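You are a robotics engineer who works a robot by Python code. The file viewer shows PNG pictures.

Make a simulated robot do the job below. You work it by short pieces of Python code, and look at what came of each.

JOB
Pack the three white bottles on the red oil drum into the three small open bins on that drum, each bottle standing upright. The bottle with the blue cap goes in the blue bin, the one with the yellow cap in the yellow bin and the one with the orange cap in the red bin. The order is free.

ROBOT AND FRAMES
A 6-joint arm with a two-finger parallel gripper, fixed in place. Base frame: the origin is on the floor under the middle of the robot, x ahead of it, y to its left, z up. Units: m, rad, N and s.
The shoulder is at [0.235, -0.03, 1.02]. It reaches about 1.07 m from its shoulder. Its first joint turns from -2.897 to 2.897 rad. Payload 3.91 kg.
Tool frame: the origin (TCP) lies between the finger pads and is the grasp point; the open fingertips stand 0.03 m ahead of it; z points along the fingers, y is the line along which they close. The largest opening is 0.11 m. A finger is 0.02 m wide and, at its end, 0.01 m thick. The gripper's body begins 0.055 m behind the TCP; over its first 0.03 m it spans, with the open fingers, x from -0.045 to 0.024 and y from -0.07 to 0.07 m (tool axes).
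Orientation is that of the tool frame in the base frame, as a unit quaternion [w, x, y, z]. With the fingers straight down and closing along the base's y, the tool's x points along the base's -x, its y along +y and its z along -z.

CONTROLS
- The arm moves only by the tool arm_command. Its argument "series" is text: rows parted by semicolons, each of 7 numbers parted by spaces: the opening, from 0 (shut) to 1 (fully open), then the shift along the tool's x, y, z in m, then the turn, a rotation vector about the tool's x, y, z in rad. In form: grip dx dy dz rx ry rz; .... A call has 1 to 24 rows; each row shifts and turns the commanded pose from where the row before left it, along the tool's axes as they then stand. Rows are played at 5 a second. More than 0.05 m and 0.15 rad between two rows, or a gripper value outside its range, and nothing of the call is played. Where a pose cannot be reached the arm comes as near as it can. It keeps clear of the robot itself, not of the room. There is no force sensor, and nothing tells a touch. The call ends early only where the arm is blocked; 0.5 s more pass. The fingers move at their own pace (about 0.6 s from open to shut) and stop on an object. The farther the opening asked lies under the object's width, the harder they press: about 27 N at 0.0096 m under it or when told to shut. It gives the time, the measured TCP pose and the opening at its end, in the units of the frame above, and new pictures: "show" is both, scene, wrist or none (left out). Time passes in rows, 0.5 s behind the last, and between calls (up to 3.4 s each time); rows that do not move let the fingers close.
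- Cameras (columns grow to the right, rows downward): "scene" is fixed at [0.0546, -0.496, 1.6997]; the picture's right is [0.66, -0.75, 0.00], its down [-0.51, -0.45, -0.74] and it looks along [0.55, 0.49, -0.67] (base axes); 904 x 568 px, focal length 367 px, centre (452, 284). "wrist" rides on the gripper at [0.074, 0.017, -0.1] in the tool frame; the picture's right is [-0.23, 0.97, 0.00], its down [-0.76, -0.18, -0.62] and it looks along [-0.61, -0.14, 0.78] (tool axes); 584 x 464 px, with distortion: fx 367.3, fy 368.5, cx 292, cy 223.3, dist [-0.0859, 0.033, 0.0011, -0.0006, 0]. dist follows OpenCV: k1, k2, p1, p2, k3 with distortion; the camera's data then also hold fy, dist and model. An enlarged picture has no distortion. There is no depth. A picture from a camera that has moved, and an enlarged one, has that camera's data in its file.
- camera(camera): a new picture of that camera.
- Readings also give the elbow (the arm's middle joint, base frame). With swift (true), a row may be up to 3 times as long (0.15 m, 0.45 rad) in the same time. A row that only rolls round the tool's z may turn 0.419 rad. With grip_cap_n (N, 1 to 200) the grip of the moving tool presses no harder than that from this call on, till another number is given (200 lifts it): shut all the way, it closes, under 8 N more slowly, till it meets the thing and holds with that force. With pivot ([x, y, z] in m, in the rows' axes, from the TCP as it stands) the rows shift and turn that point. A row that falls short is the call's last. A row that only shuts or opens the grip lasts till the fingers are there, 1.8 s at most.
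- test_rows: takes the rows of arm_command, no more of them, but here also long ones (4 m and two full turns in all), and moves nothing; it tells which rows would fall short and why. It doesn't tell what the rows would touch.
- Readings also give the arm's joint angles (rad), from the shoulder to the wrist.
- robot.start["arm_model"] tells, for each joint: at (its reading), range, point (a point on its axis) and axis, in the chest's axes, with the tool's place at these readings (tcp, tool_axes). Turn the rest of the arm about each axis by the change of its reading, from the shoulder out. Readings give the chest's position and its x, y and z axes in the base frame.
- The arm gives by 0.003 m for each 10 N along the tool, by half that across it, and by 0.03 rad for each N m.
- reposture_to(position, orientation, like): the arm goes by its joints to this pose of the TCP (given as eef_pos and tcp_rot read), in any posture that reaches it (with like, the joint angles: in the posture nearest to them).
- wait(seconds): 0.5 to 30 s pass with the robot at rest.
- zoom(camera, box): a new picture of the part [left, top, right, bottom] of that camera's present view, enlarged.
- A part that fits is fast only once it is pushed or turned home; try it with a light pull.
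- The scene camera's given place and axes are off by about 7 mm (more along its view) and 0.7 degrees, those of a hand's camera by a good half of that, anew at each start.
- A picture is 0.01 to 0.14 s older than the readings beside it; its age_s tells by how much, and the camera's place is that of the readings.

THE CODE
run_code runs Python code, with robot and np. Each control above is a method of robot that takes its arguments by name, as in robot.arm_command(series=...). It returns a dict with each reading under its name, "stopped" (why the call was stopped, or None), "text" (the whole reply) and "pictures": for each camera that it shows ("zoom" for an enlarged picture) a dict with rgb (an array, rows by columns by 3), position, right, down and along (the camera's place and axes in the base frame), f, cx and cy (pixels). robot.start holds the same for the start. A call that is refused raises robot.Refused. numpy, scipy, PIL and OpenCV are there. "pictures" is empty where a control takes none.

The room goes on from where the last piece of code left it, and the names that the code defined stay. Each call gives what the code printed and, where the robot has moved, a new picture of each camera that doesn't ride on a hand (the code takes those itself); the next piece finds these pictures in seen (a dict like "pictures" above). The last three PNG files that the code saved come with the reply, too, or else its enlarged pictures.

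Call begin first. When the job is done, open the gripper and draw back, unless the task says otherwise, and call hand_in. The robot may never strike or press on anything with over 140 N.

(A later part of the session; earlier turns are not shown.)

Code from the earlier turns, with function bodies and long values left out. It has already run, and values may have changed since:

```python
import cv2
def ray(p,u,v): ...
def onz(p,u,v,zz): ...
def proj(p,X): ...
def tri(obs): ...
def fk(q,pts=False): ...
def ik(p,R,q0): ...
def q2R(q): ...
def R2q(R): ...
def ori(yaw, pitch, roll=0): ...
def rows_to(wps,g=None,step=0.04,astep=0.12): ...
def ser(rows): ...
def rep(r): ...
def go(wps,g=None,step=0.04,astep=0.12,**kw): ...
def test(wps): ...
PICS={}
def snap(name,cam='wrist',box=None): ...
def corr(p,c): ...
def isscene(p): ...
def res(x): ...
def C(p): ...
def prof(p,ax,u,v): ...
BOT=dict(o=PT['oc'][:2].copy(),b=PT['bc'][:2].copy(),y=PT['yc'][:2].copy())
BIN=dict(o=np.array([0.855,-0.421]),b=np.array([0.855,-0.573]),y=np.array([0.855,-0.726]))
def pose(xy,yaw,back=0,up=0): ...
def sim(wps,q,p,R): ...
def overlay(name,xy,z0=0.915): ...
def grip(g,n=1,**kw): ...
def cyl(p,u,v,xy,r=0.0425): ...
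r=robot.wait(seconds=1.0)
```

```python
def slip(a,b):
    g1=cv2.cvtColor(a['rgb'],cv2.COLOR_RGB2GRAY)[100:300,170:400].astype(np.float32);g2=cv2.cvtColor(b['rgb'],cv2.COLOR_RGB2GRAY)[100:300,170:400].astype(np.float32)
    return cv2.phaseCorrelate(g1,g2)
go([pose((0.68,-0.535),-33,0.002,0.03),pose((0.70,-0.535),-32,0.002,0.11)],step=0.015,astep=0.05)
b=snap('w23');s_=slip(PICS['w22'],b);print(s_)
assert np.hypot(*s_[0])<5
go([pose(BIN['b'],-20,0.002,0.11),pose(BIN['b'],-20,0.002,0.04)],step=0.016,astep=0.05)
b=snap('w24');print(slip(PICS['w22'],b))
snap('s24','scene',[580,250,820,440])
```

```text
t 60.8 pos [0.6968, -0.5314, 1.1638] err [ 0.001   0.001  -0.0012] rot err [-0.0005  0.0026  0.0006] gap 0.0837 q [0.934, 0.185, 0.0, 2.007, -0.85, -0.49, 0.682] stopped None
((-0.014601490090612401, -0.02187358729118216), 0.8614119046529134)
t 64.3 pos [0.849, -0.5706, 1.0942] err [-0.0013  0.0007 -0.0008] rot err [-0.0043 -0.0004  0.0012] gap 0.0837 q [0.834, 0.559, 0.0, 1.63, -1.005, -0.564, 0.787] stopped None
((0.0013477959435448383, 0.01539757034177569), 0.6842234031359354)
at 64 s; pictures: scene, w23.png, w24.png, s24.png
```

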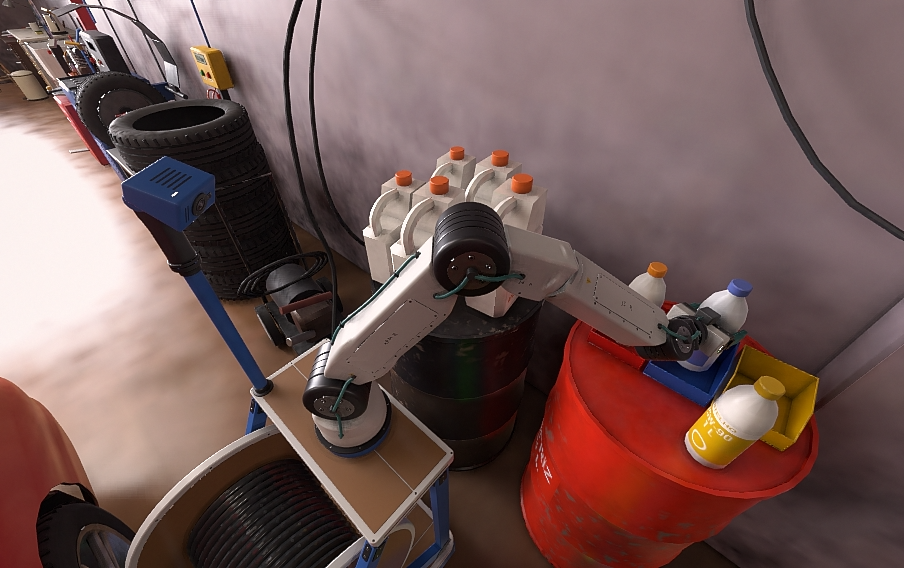

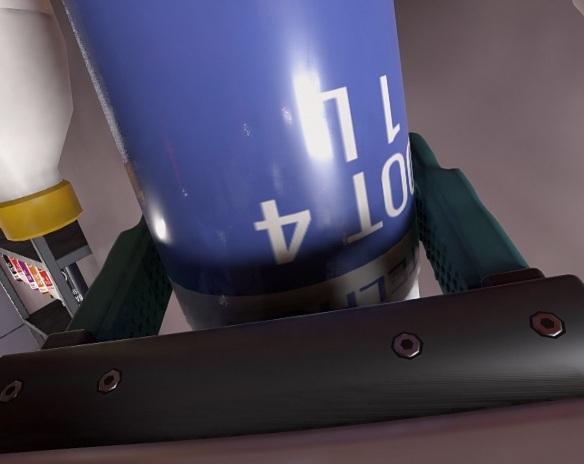

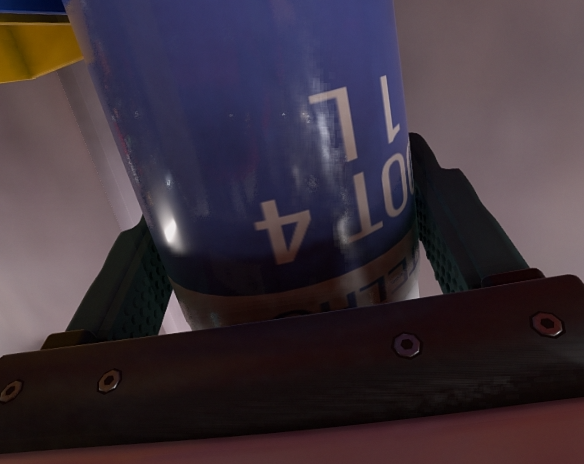

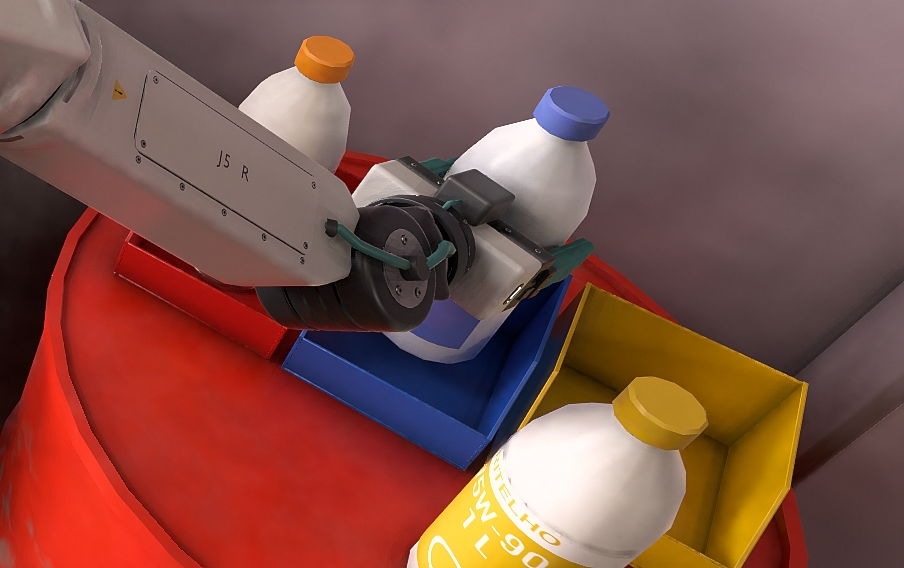

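```python
go([pose(BIN['b'],-20,0.002,0.008)],step=0.008)
for up in (0.003,0.0005,-0.001):
    r=go([pose(BIN['b'],-20,0.002,up)],step=0.002)
b=snap('w25');print(slip(PICS['w24'],b))
snap('s25','scene',[580,250,820,440])
```

```text
t 66.1 pos [0.8512, -0.5693, 1.0633] err [0.0009 0.002  0.0003] rot err [-0.0043 -0.0004  0.0012] gap 0.0837 q [0.834, 0.599, 0.0, 1.644, -0.935, -0.593, 0.705] stopped None
t 67.2 pos [0.8496, -0.571, 1.058] err [-0.0007  0.0003  0.    ] rot err [-0.0043 -0.0004  0.0012] gap 0.0837 q [0.834, 0.604, 0.0, 1.649, -0.925, -0.6, 0.693] stopped None
t 67.8 pos [0.8499, -0.5716, 1.0563] err [-0.0004 -0.0003  0.0008] rot err [-0.0043 -0.0004  0.0012] gap 0.0837 q [0.834, 0.607, 0.0, 1.649, -0.92, -0.602, 0.686] stopped None
t 68.4 pos [0.8499, -0.572, 1.0562] err [-0.0004 -0.0007  0.0022] rot err [-0.0021 -0.002  -0.0022] gap 0.0837 q [0.834, 0.607, 0.0, 1.648, -0.923, -0.602, 0.693] stopped None
((-0.028609734359577033, 0.010846058758360755), 0.8403115703264872)
at 68 s; pictures: scene, w25.png, s25.png
```

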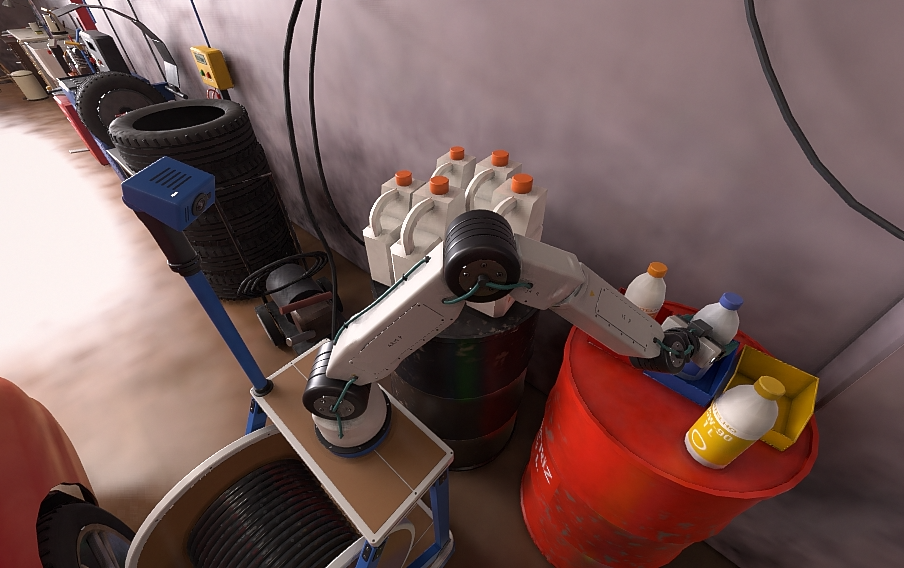

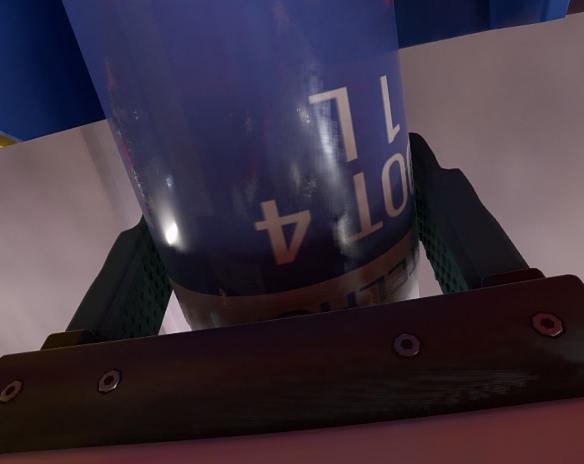

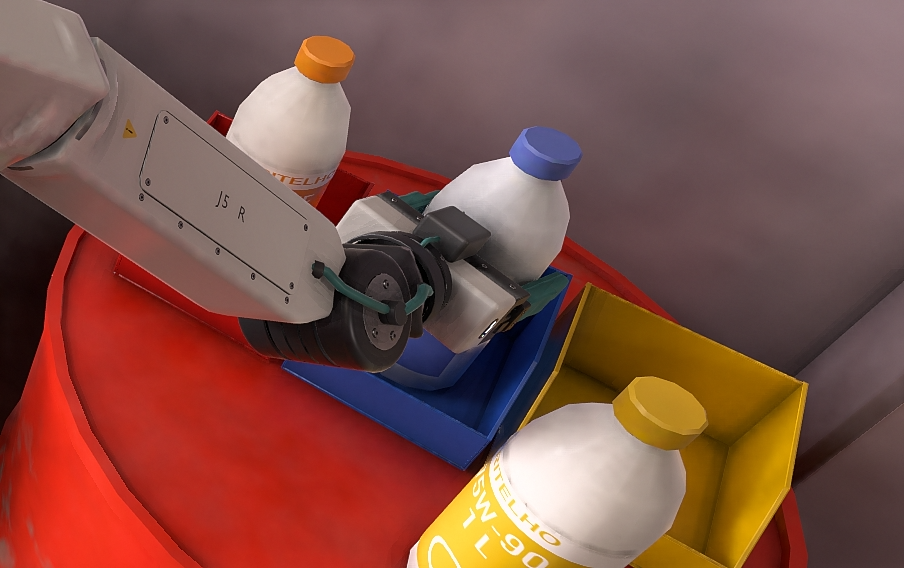

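```python
go([pose(BIN['b'],-20,0.002,0.001)],step=0.002)
grip(0.82);grip(1.0,2)
go([pose(BIN['b'],-20,0.09,0.015)],step=0.015)
snap('w26');overlay('w26',BIN['b'],0.918)
wp=[pose(BIN['b'],-20,0.14,0.20),pose(BOT['y'],-30,0.07,0.20),pose(BOT['y'],-30,0.055,-0.002)]
test(wp)
go(wp,step=0.028)
snap('w27');overlay('w27',BOT['y'])
snap('s27','scene',[560,250,860,490])
```

```text
t 68.8 pos [0.8497, -0.5717, 1.0562] err [-0.0006 -0.0004  0.0002] rot err [-0.     -0.0012  0.0021] gap 0.0837 q [0.834, 0.607, 0.0, 1.649, -0.925, -0.6, 0.695] stopped None
t 70.3 pos [0.85, -0.5718, 1.0558] err [-0.0003 -0.0005 -0.0002] rot err [-0.     -0.0012  0.0021] gap 0.0905 q [0.834, 0.607, 0.0, 1.648, -0.925, -0.6, 0.695] stopped None
t 71.3 pos [0.8508, -0.5711, 1.0572] err [0.0005 0.0002 0.0012] rot err [-0.     -0.0012  0.0021] gap 0.1097 q [0.834, 0.609, 0.0, 1.648, -0.925, -0.6, 0.695] stopped None
t 73.0 pos [0.7685, -0.5418, 1.0703] err [ 0.0009 -0.0006  0.0003] rot err [-0.0004 -0.0011 -0.0007] gap 0.1097 q [0.908, 0.447, 0.0, 1.885, -0.935, -0.689, 0.648] stopped None
13 every row is in reach
t 77.7 pos [0.6258, -0.6472, 1.0531] err [ 0.0007 -0.0015  0.0001] rot err [ 0.0023  0.0019 -0.0004] gap 0.1097 q [1.171, 0.469, 0.0, 1.894, -1.011, -0.759, 0.665] stopped None
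at 78 s; pictures: scene, w26.png, w27.png, s27.png
```

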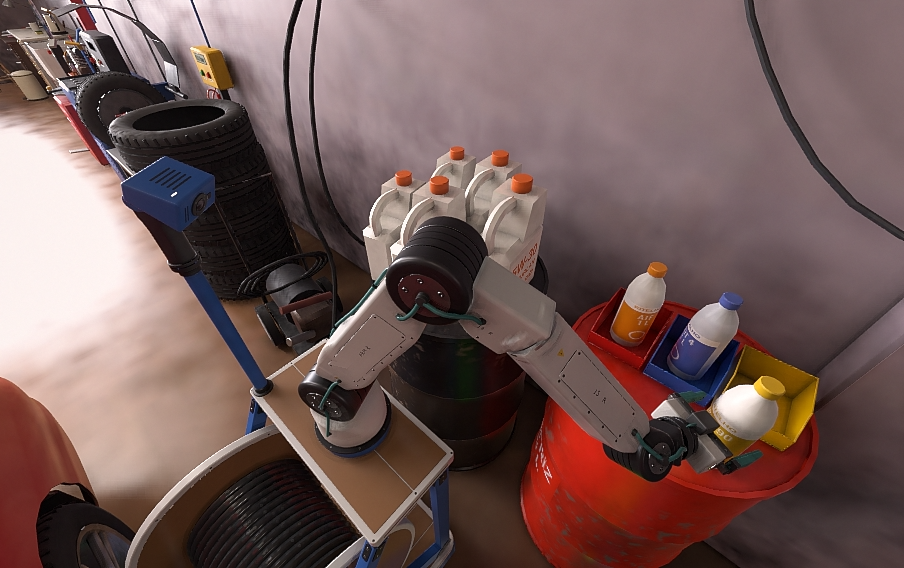

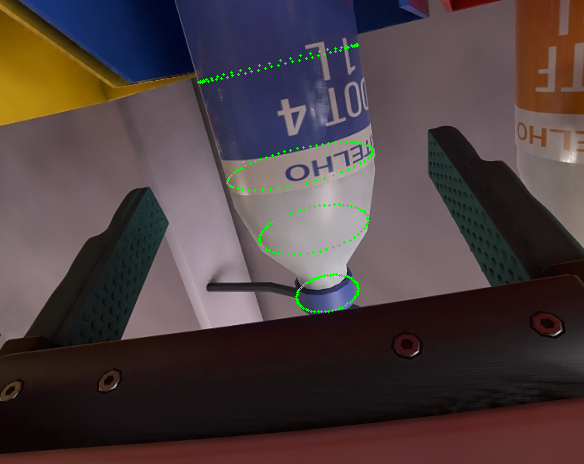

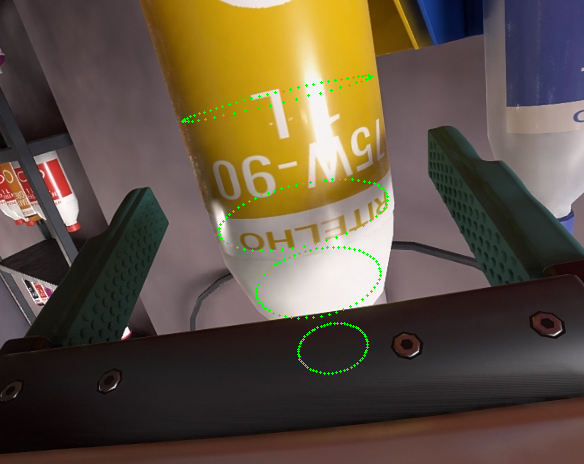

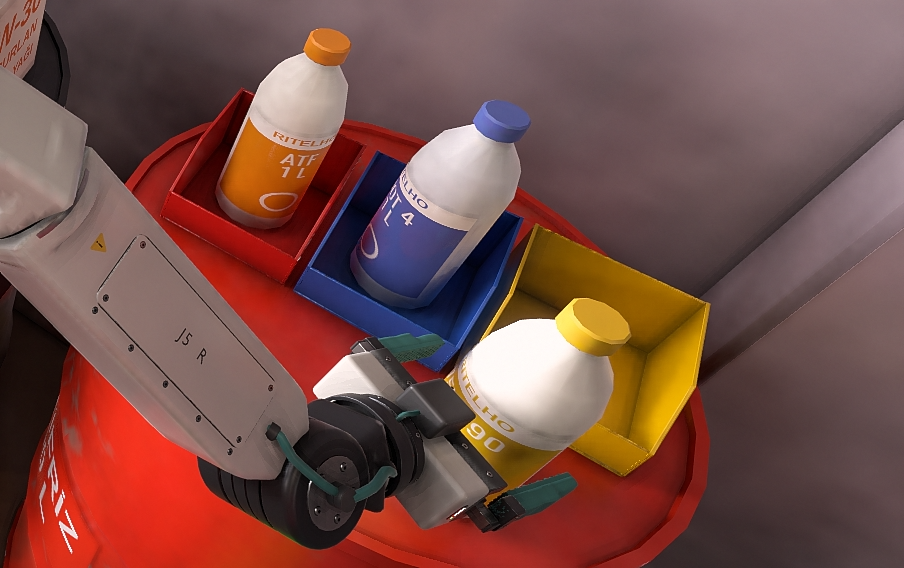

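```python
f=np.array([np.cos(np.radians(-30)),np.sin(np.radians(-30))])
BOT['y']=BOT['y']-0.005*f-0.001*ori(-30,15)[:2,1]
go([pose(BOT['y'],-30,0.002,-0.002)],step=0.012)
snap('w28');overlay('w28',BOT['y'])
grip(0.88);r=grip(0.0,4)
r=robot.wait(seconds=1.0);rep(r);zg=r['eef_pos'][2]
a=snap('w29')
go([pose(BOT['y'],-30,0.002,0.012)],step=0.004)
r=robot.wait(seconds=1.0);rep(r)
b=snap('w30');print(slip(a,b))
```

```text
t 79.3 pos [0.6649, -0.6694, 1.0543] err [-0.0012  0.0012  0.0013] rot err [0.0026 0.0018 0.0023] gap 0.1097 q [1.124, 0.539, 0.0, 1.777, -1.005, -0.703, 0.702] stopped None
t 79.9 pos [0.6651, -0.6695, 1.0541] err [-0.001   0.0011  0.0011] rot err [0.0026 0.0018 0.0023] gap 0.0966 q [1.124, 0.539, 0.0, 1.775, -1.005, -0.703, 0.702] stopped None
t 81.3 pos [0.6653, -0.6692, 1.0541] err [-0.0008  0.0014  0.0011] rot err [0.0034 0.0045 0.0024] gap 0.0834 q [1.122, 0.539, 0.0, 1.775, -1.005, -0.703, 0.7] stopped None
t 82.3 pos [0.6653, -0.6692, 1.0541] err [-0.0008  0.0014  0.0011] rot err [0.0034 0.0045 0.0024] gap 0.0834 q [1.122, 0.539, 0.0, 1.777, -1.005, -0.703, 0.7] stopped None
t 83.8 pos [0.6654, -0.67, 1.0661] err [-0.0007  0.0006 -0.0009] rot err [0.0041 0.0072 0.0025] gap 0.0834 q [1.126, 0.52, 0.0, 1.77, -1.035, -0.689, 0.737] stopped None
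t 84.8 pos [0.6655, -0.67, 1.0661] err [-0.0006  0.0006 -0.0009] rot err [0.0041 0.0072 0.0025] gap 0.0834 q [1.126, 0.52, 0.0, 1.77, -1.035, -0.689, 0.737] stopped None
((-0.02666698309147364, -0.14781594035399337), 0.9751925028165181)
at 85 s; pictures: scene, w28.png, w29.png, w30.png
```

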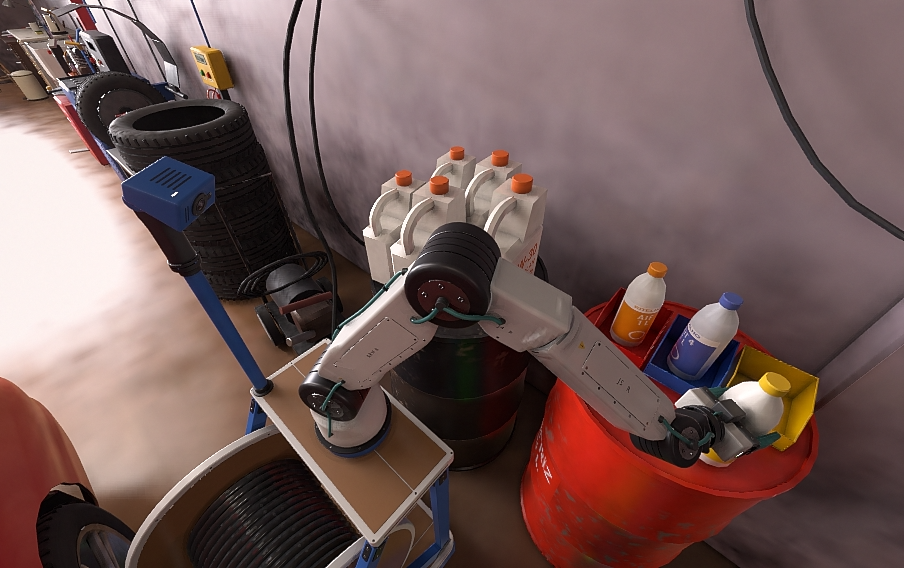

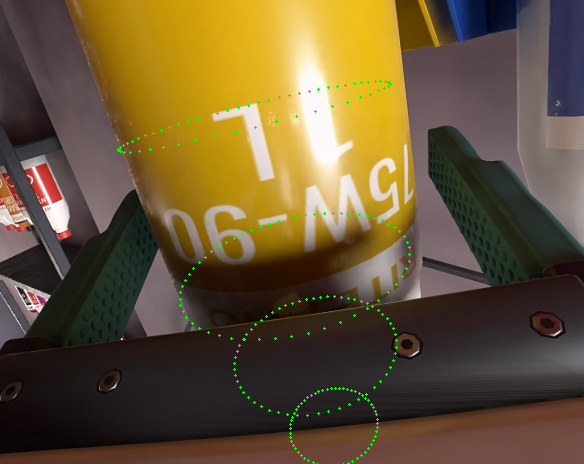

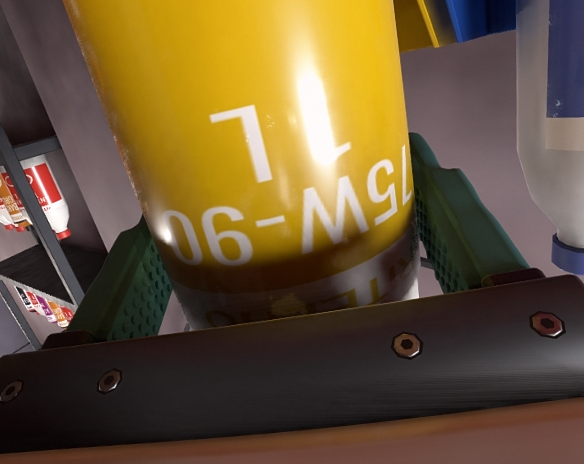

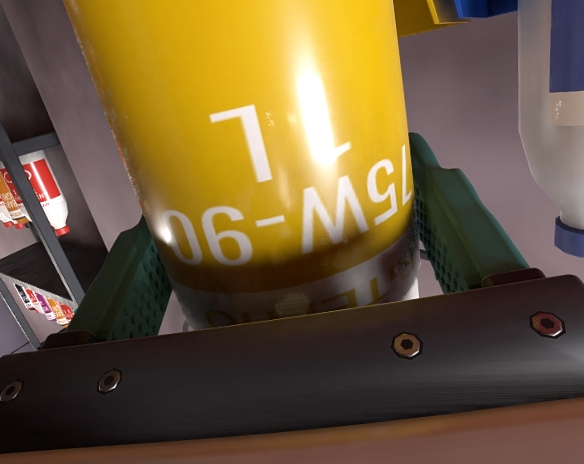

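```python
wp=[pose(BOT['y']+[0.01,-0.015],-28,0.002,0.11),pose(BIN['y'],-20,0.002,0.11),pose(BIN['y'],-20,0.002,0.04)]
test(wp)
go(wp[:1],step=0.015,astep=0.05)
b=snap('w31');s_=slip(a,b);print(s_)
assert np.hypot(*s_[0])<5
go(wp[1:],step=0.016,astep=0.05)
b=snap('w32');print(slip(a,b))
snap('s32','scene',[640,290,880,480])
```

```text
9 every row is in reach
t 86.6 pos [0.676, -0.6853, 1.1641] err [-0.      0.0004 -0.0009] rot err [-0.0019  0.0018  0.0005] gap 0.0834 q [1.129, 0.454, 0.0, 1.62, -1.321, -0.637, 1.073] stopped None
((-0.0006164589463821812, -0.13142875979242774), 0.9244560905297597)
t 91.0 pos [0.8492, -0.7243, 1.0956] err [-0.0011 -0.      0.0006] rot err [ 0.0027 -0.     -0.0013] gap 0.0834 q [0.972, 0.831, 0.0, 1.14, -1.456, -0.6, 1.248] stopped None
((0.011801052315448146, -0.40940545237678805), 0.7887004369099935)
at 91 s; pictures: scene, w31.png, w32.png, s32.png
```

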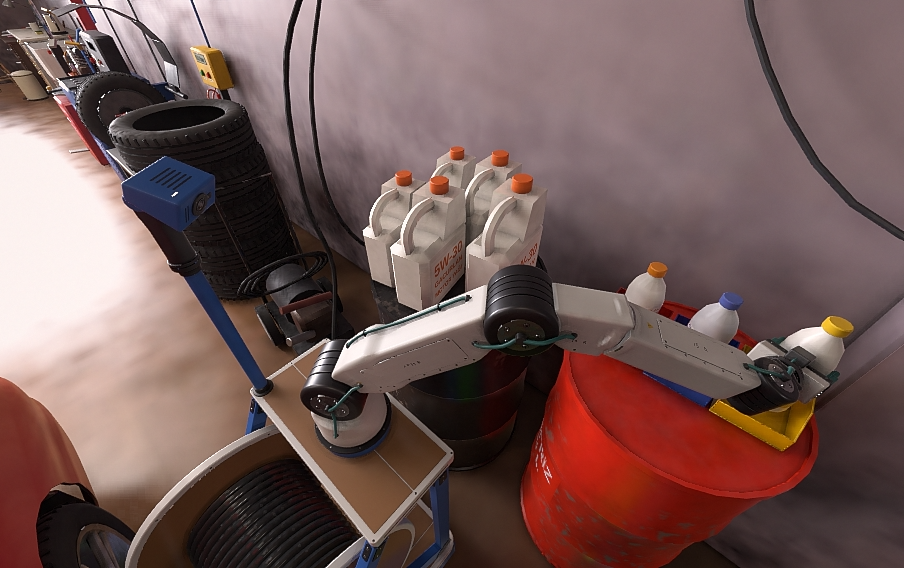

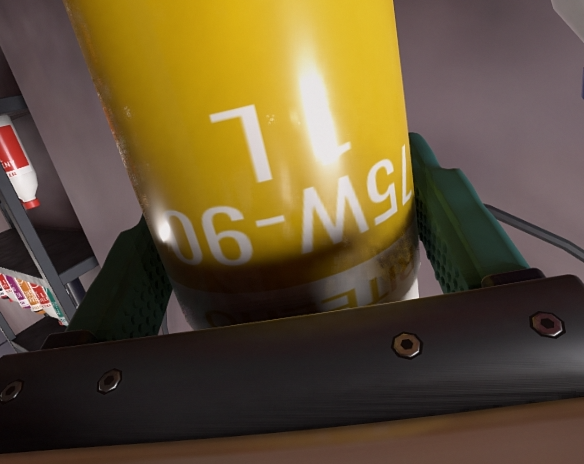

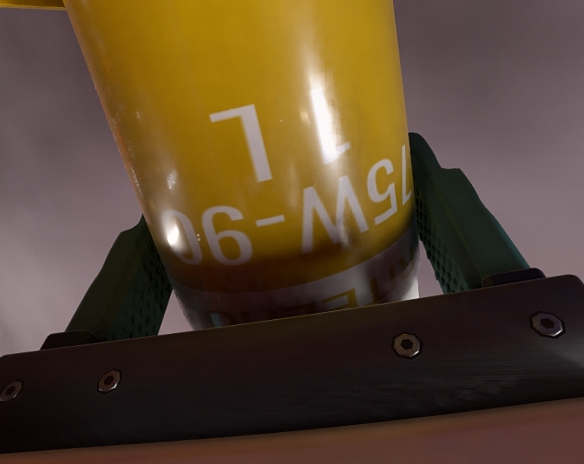

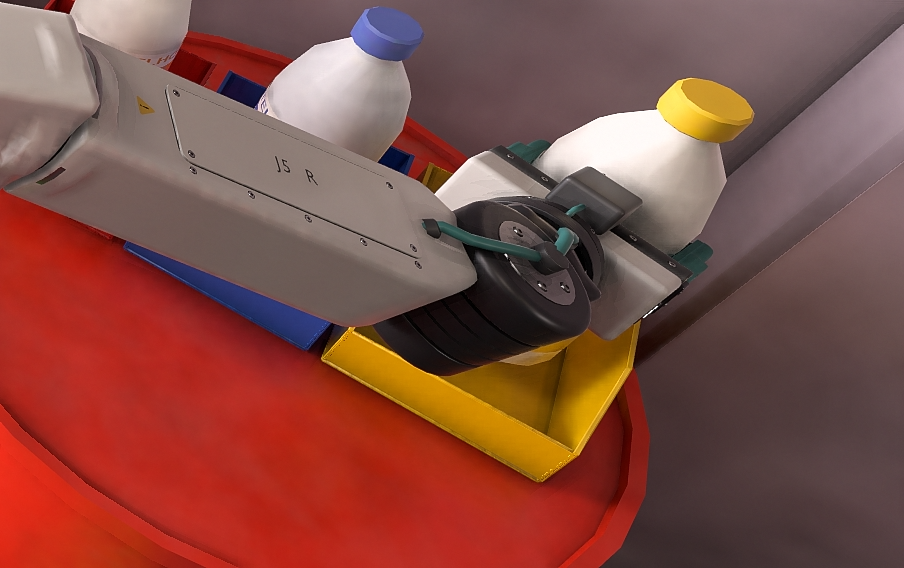

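```python
go([pose(BIN['y'],-20,0.002,0.009)],step=0.008)
for up in (0.004,0.0015,0.0):
    r=go([pose(BIN['y'],-20,0.002,up)],step=0.002)
b=snap('w33');print(slip(PICS['w32'],b))
snap('s33','scene',[640,290,880,480])
```

```text
t 92.2 pos [0.8497, -0.7243, 1.0659] err [-0.0006 -0.      0.0019] rot err [ 0.0032  0.0027 -0.0012] gap 0.0834 q [0.97, 0.86, 0.0, 1.159, -1.384, -0.606, 1.162] stopped None
t 93.3 pos [0.8491, -0.7239, 1.0601] err [-0.0012  0.0004  0.0011] rot err [ 0.0032  0.0027 -0.0012] gap 0.0834 q [0.97, 0.866, 0.0, 1.162, -1.372, -0.607, 1.148] stopped None
t 94.0 pos [0.8507, -0.7243, 1.0582] err [ 0.0004 -0.      0.0017] rot err [ 0.0044  0.0025 -0.0028] gap 0.0834 q [0.97, 0.869, 0.0, 1.161, -1.37, -0.607, 1.147] stopped None
t 94.4 pos [0.8507, -0.7241, 1.0577] err [0.0004 0.0002 0.0027] rot err [ 0.0044  0.0025 -0.0028] gap 0.0834 q [0.97, 0.869, 0.0, 1.162, -1.367, -0.607, 1.141] stopped None
((-0.013980145069666605, -0.09530874799870048), 0.865157995223999)
at 94 s; pictures: scene, w33.png, s33.png
```

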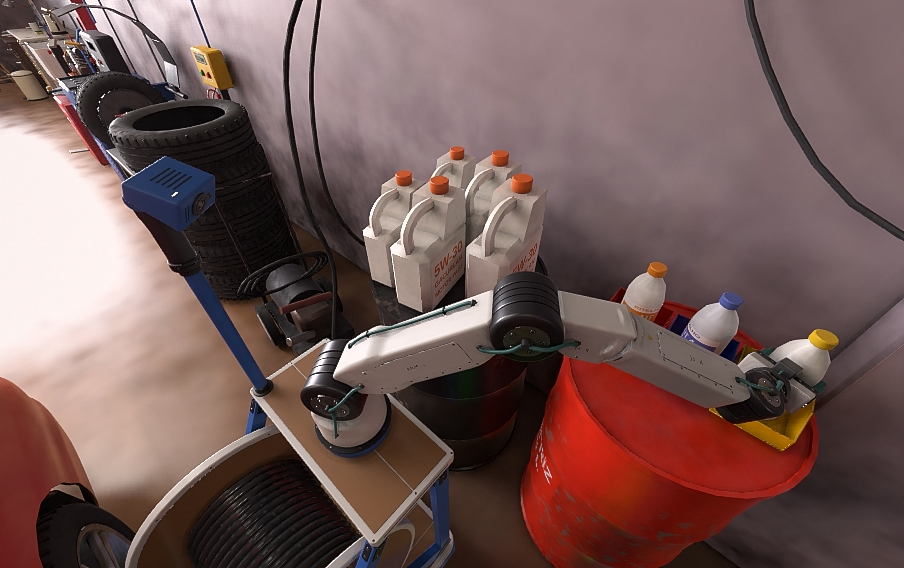

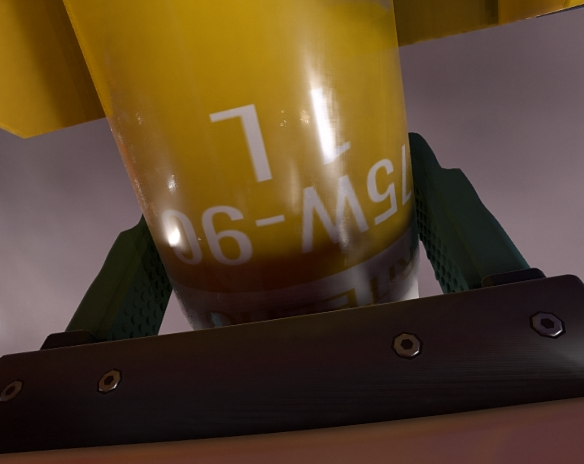

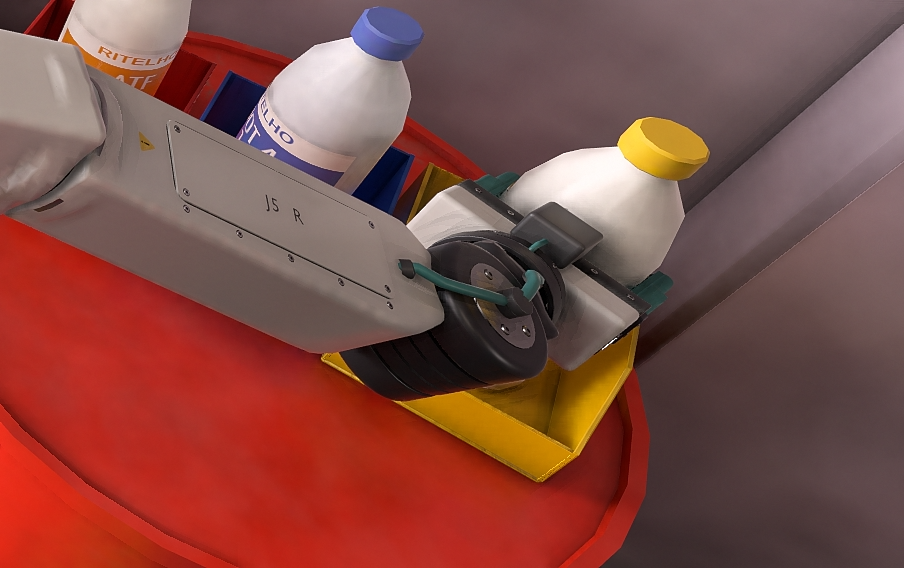

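```python
go([pose(BIN['y'],-20,0.002,0.0015)],step=0.002)
grip(0.82);grip(1.0,2)
go([pose(BIN['y'],-20,0.10,0.015)],step=0.015)
snap('w34');overlay('w34',BIN['y'],0.918)
wp=[pose(BIN['y'],-20,0.18,0.08),(np.array([0.60,-0.47,1.20]),ori(-20,25))]
test(wp)
go(wp,step=0.028,astep=0.08)
r=robot.wait(seconds=2);rep(r)
snap('w35')
snap('s35','scene',[560,240,860,480])
```

```text
t 94.9 pos [0.8507, -0.7244, 1.0577] err [ 0.0004 -0.0001  0.0012] rot err [ 0.0044  0.0025 -0.0028] gap 0.0834 q [0.97, 0.869, 0.0, 1.162, -1.37, -0.607, 1.145] stopped None
t 96.2 pos [0.8505, -0.7242, 1.0574] err [0.0002 0.0001 0.0009] rot err [-0.004  -0.0033 -0.0032] gap 0.0898 q [0.97, 0.871, 0.0, 1.166, -1.353, -0.611, 1.124] stopped None
t 97.2 pos [0.8506, -0.7243, 1.0573] err [ 0.0003 -0.      0.0008] rot err [-0.004  -0.0033 -0.0032] gap 0.11 q [0.97, 0.871, 0.0, 1.164, -1.353, -0.611, 1.124] stopped None
t 99.0 pos [0.758, -0.6911, 1.0698] err [-0.0002 -0.0003 -0.0002] rot err [-0.004  -0.0033 -0.0032] gap 0.11 q [1.054, 0.679, 0.0, 1.487, -1.255, -0.714, 0.949] stopped None
8 every row is in reach
t 102.0 pos [0.6024, -0.469, 1.199] err [ 0.0024  0.001  -0.001 ] rot err [ 0.0013  0.0022 -0.0078] gap 0.11 q [1.094, -0.044, 0.0, 2.1, -1.676, -0.661, 1.335] stopped None
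t 104.0 pos [0.6024, -0.4693, 1.199] err [ 0.0024  0.0007 -0.001 ] rot err [ 0.0013  0.0022 -0.0078] gap 0.11 q [1.094, -0.044, 0.0, 2.1, -1.677, -0.661, 1.335] stopped None
at 104 s; pictures: scene, w34.png, w35.png, s35.png
```

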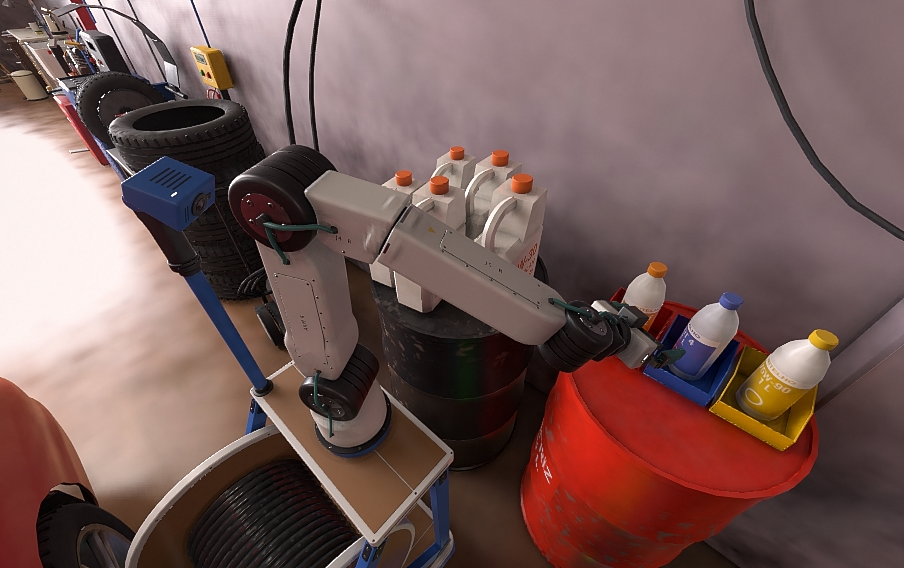

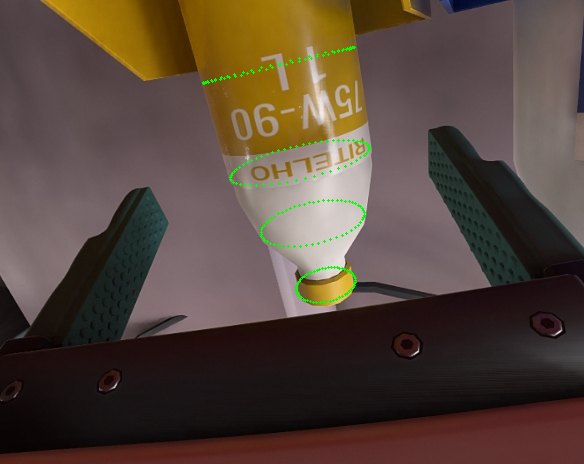

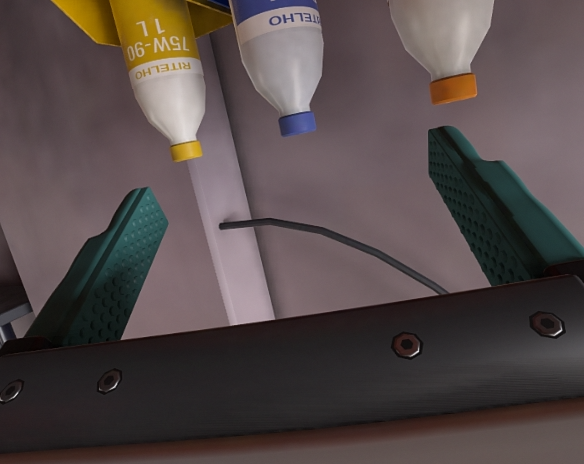

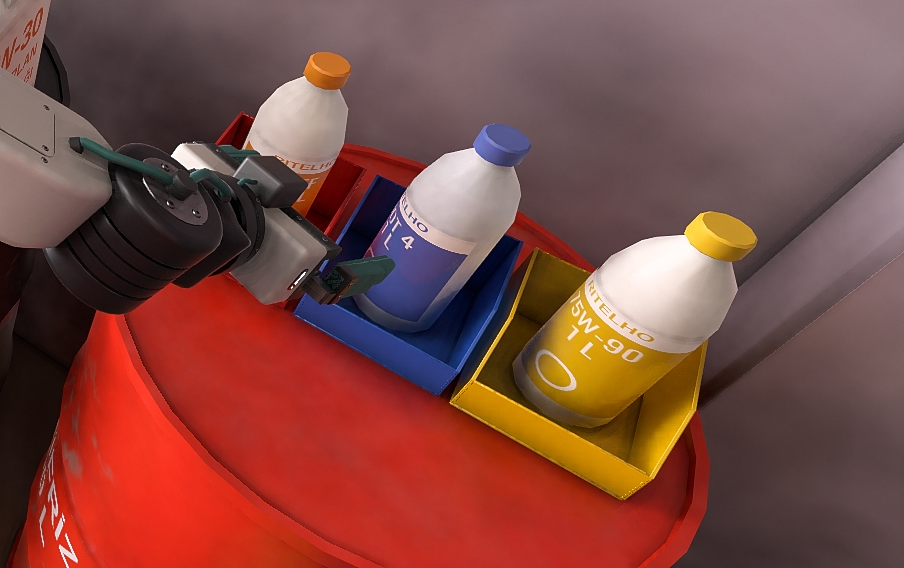

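```python
wp=[(np.array([0.62,-0.42,1.36]),ori(-15,15))]
test(wp)
go(wp,step=0.03,astep=0.08)
r=robot.wait(seconds=2)
snap('s36','scene',[550,260,850,500])
```

```text
4 every row is in reach
t 105.7 pos [0.6194, -0.4192, 1.3597] err [-0.0006  0.0008 -0.0003] rot err [-0.0007  0.0003 -0.0043] gap 0.11 q [1.049, -0.192, 0.0, 1.944, -1.759, -0.768, 1.578] stopped None
at 108 s; pictures: scene, s36.png
```

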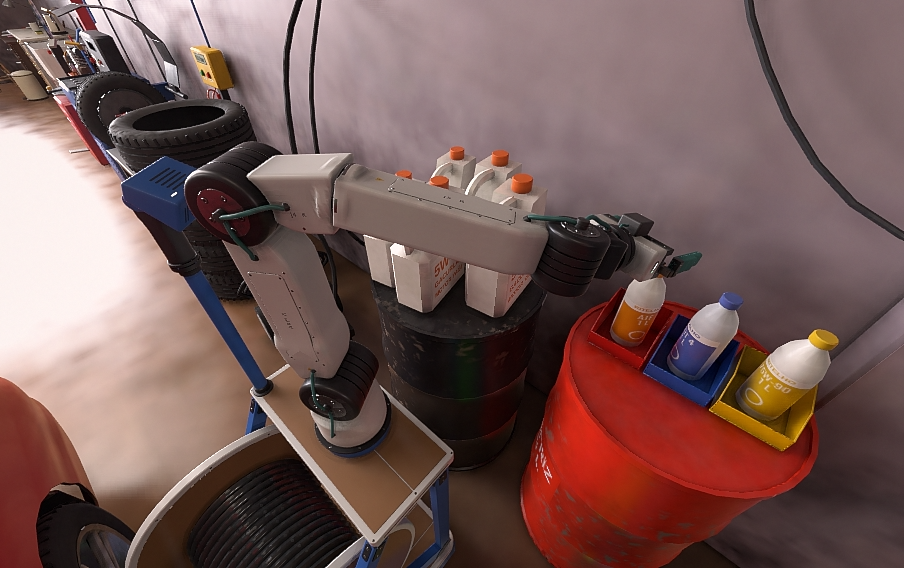

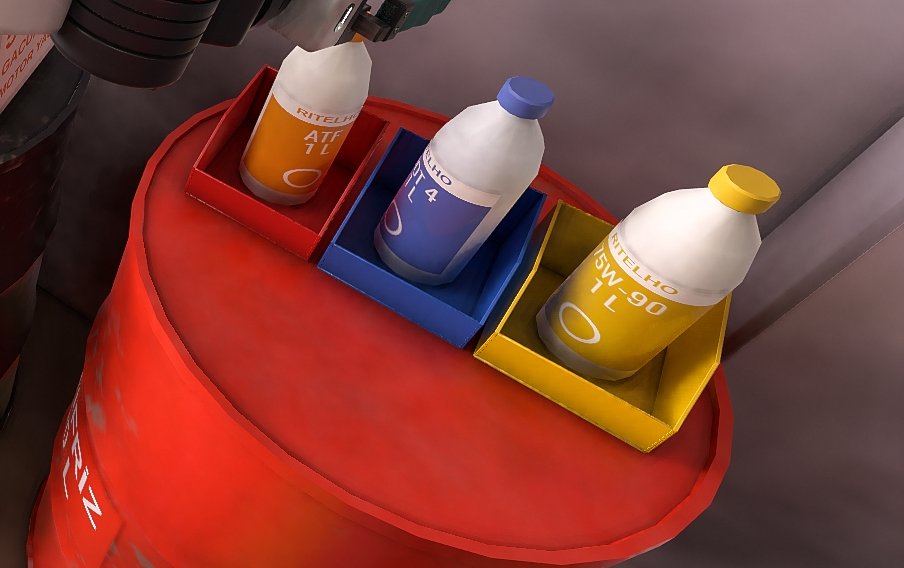

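Request:
hand_in()

```text
Handed in.
```

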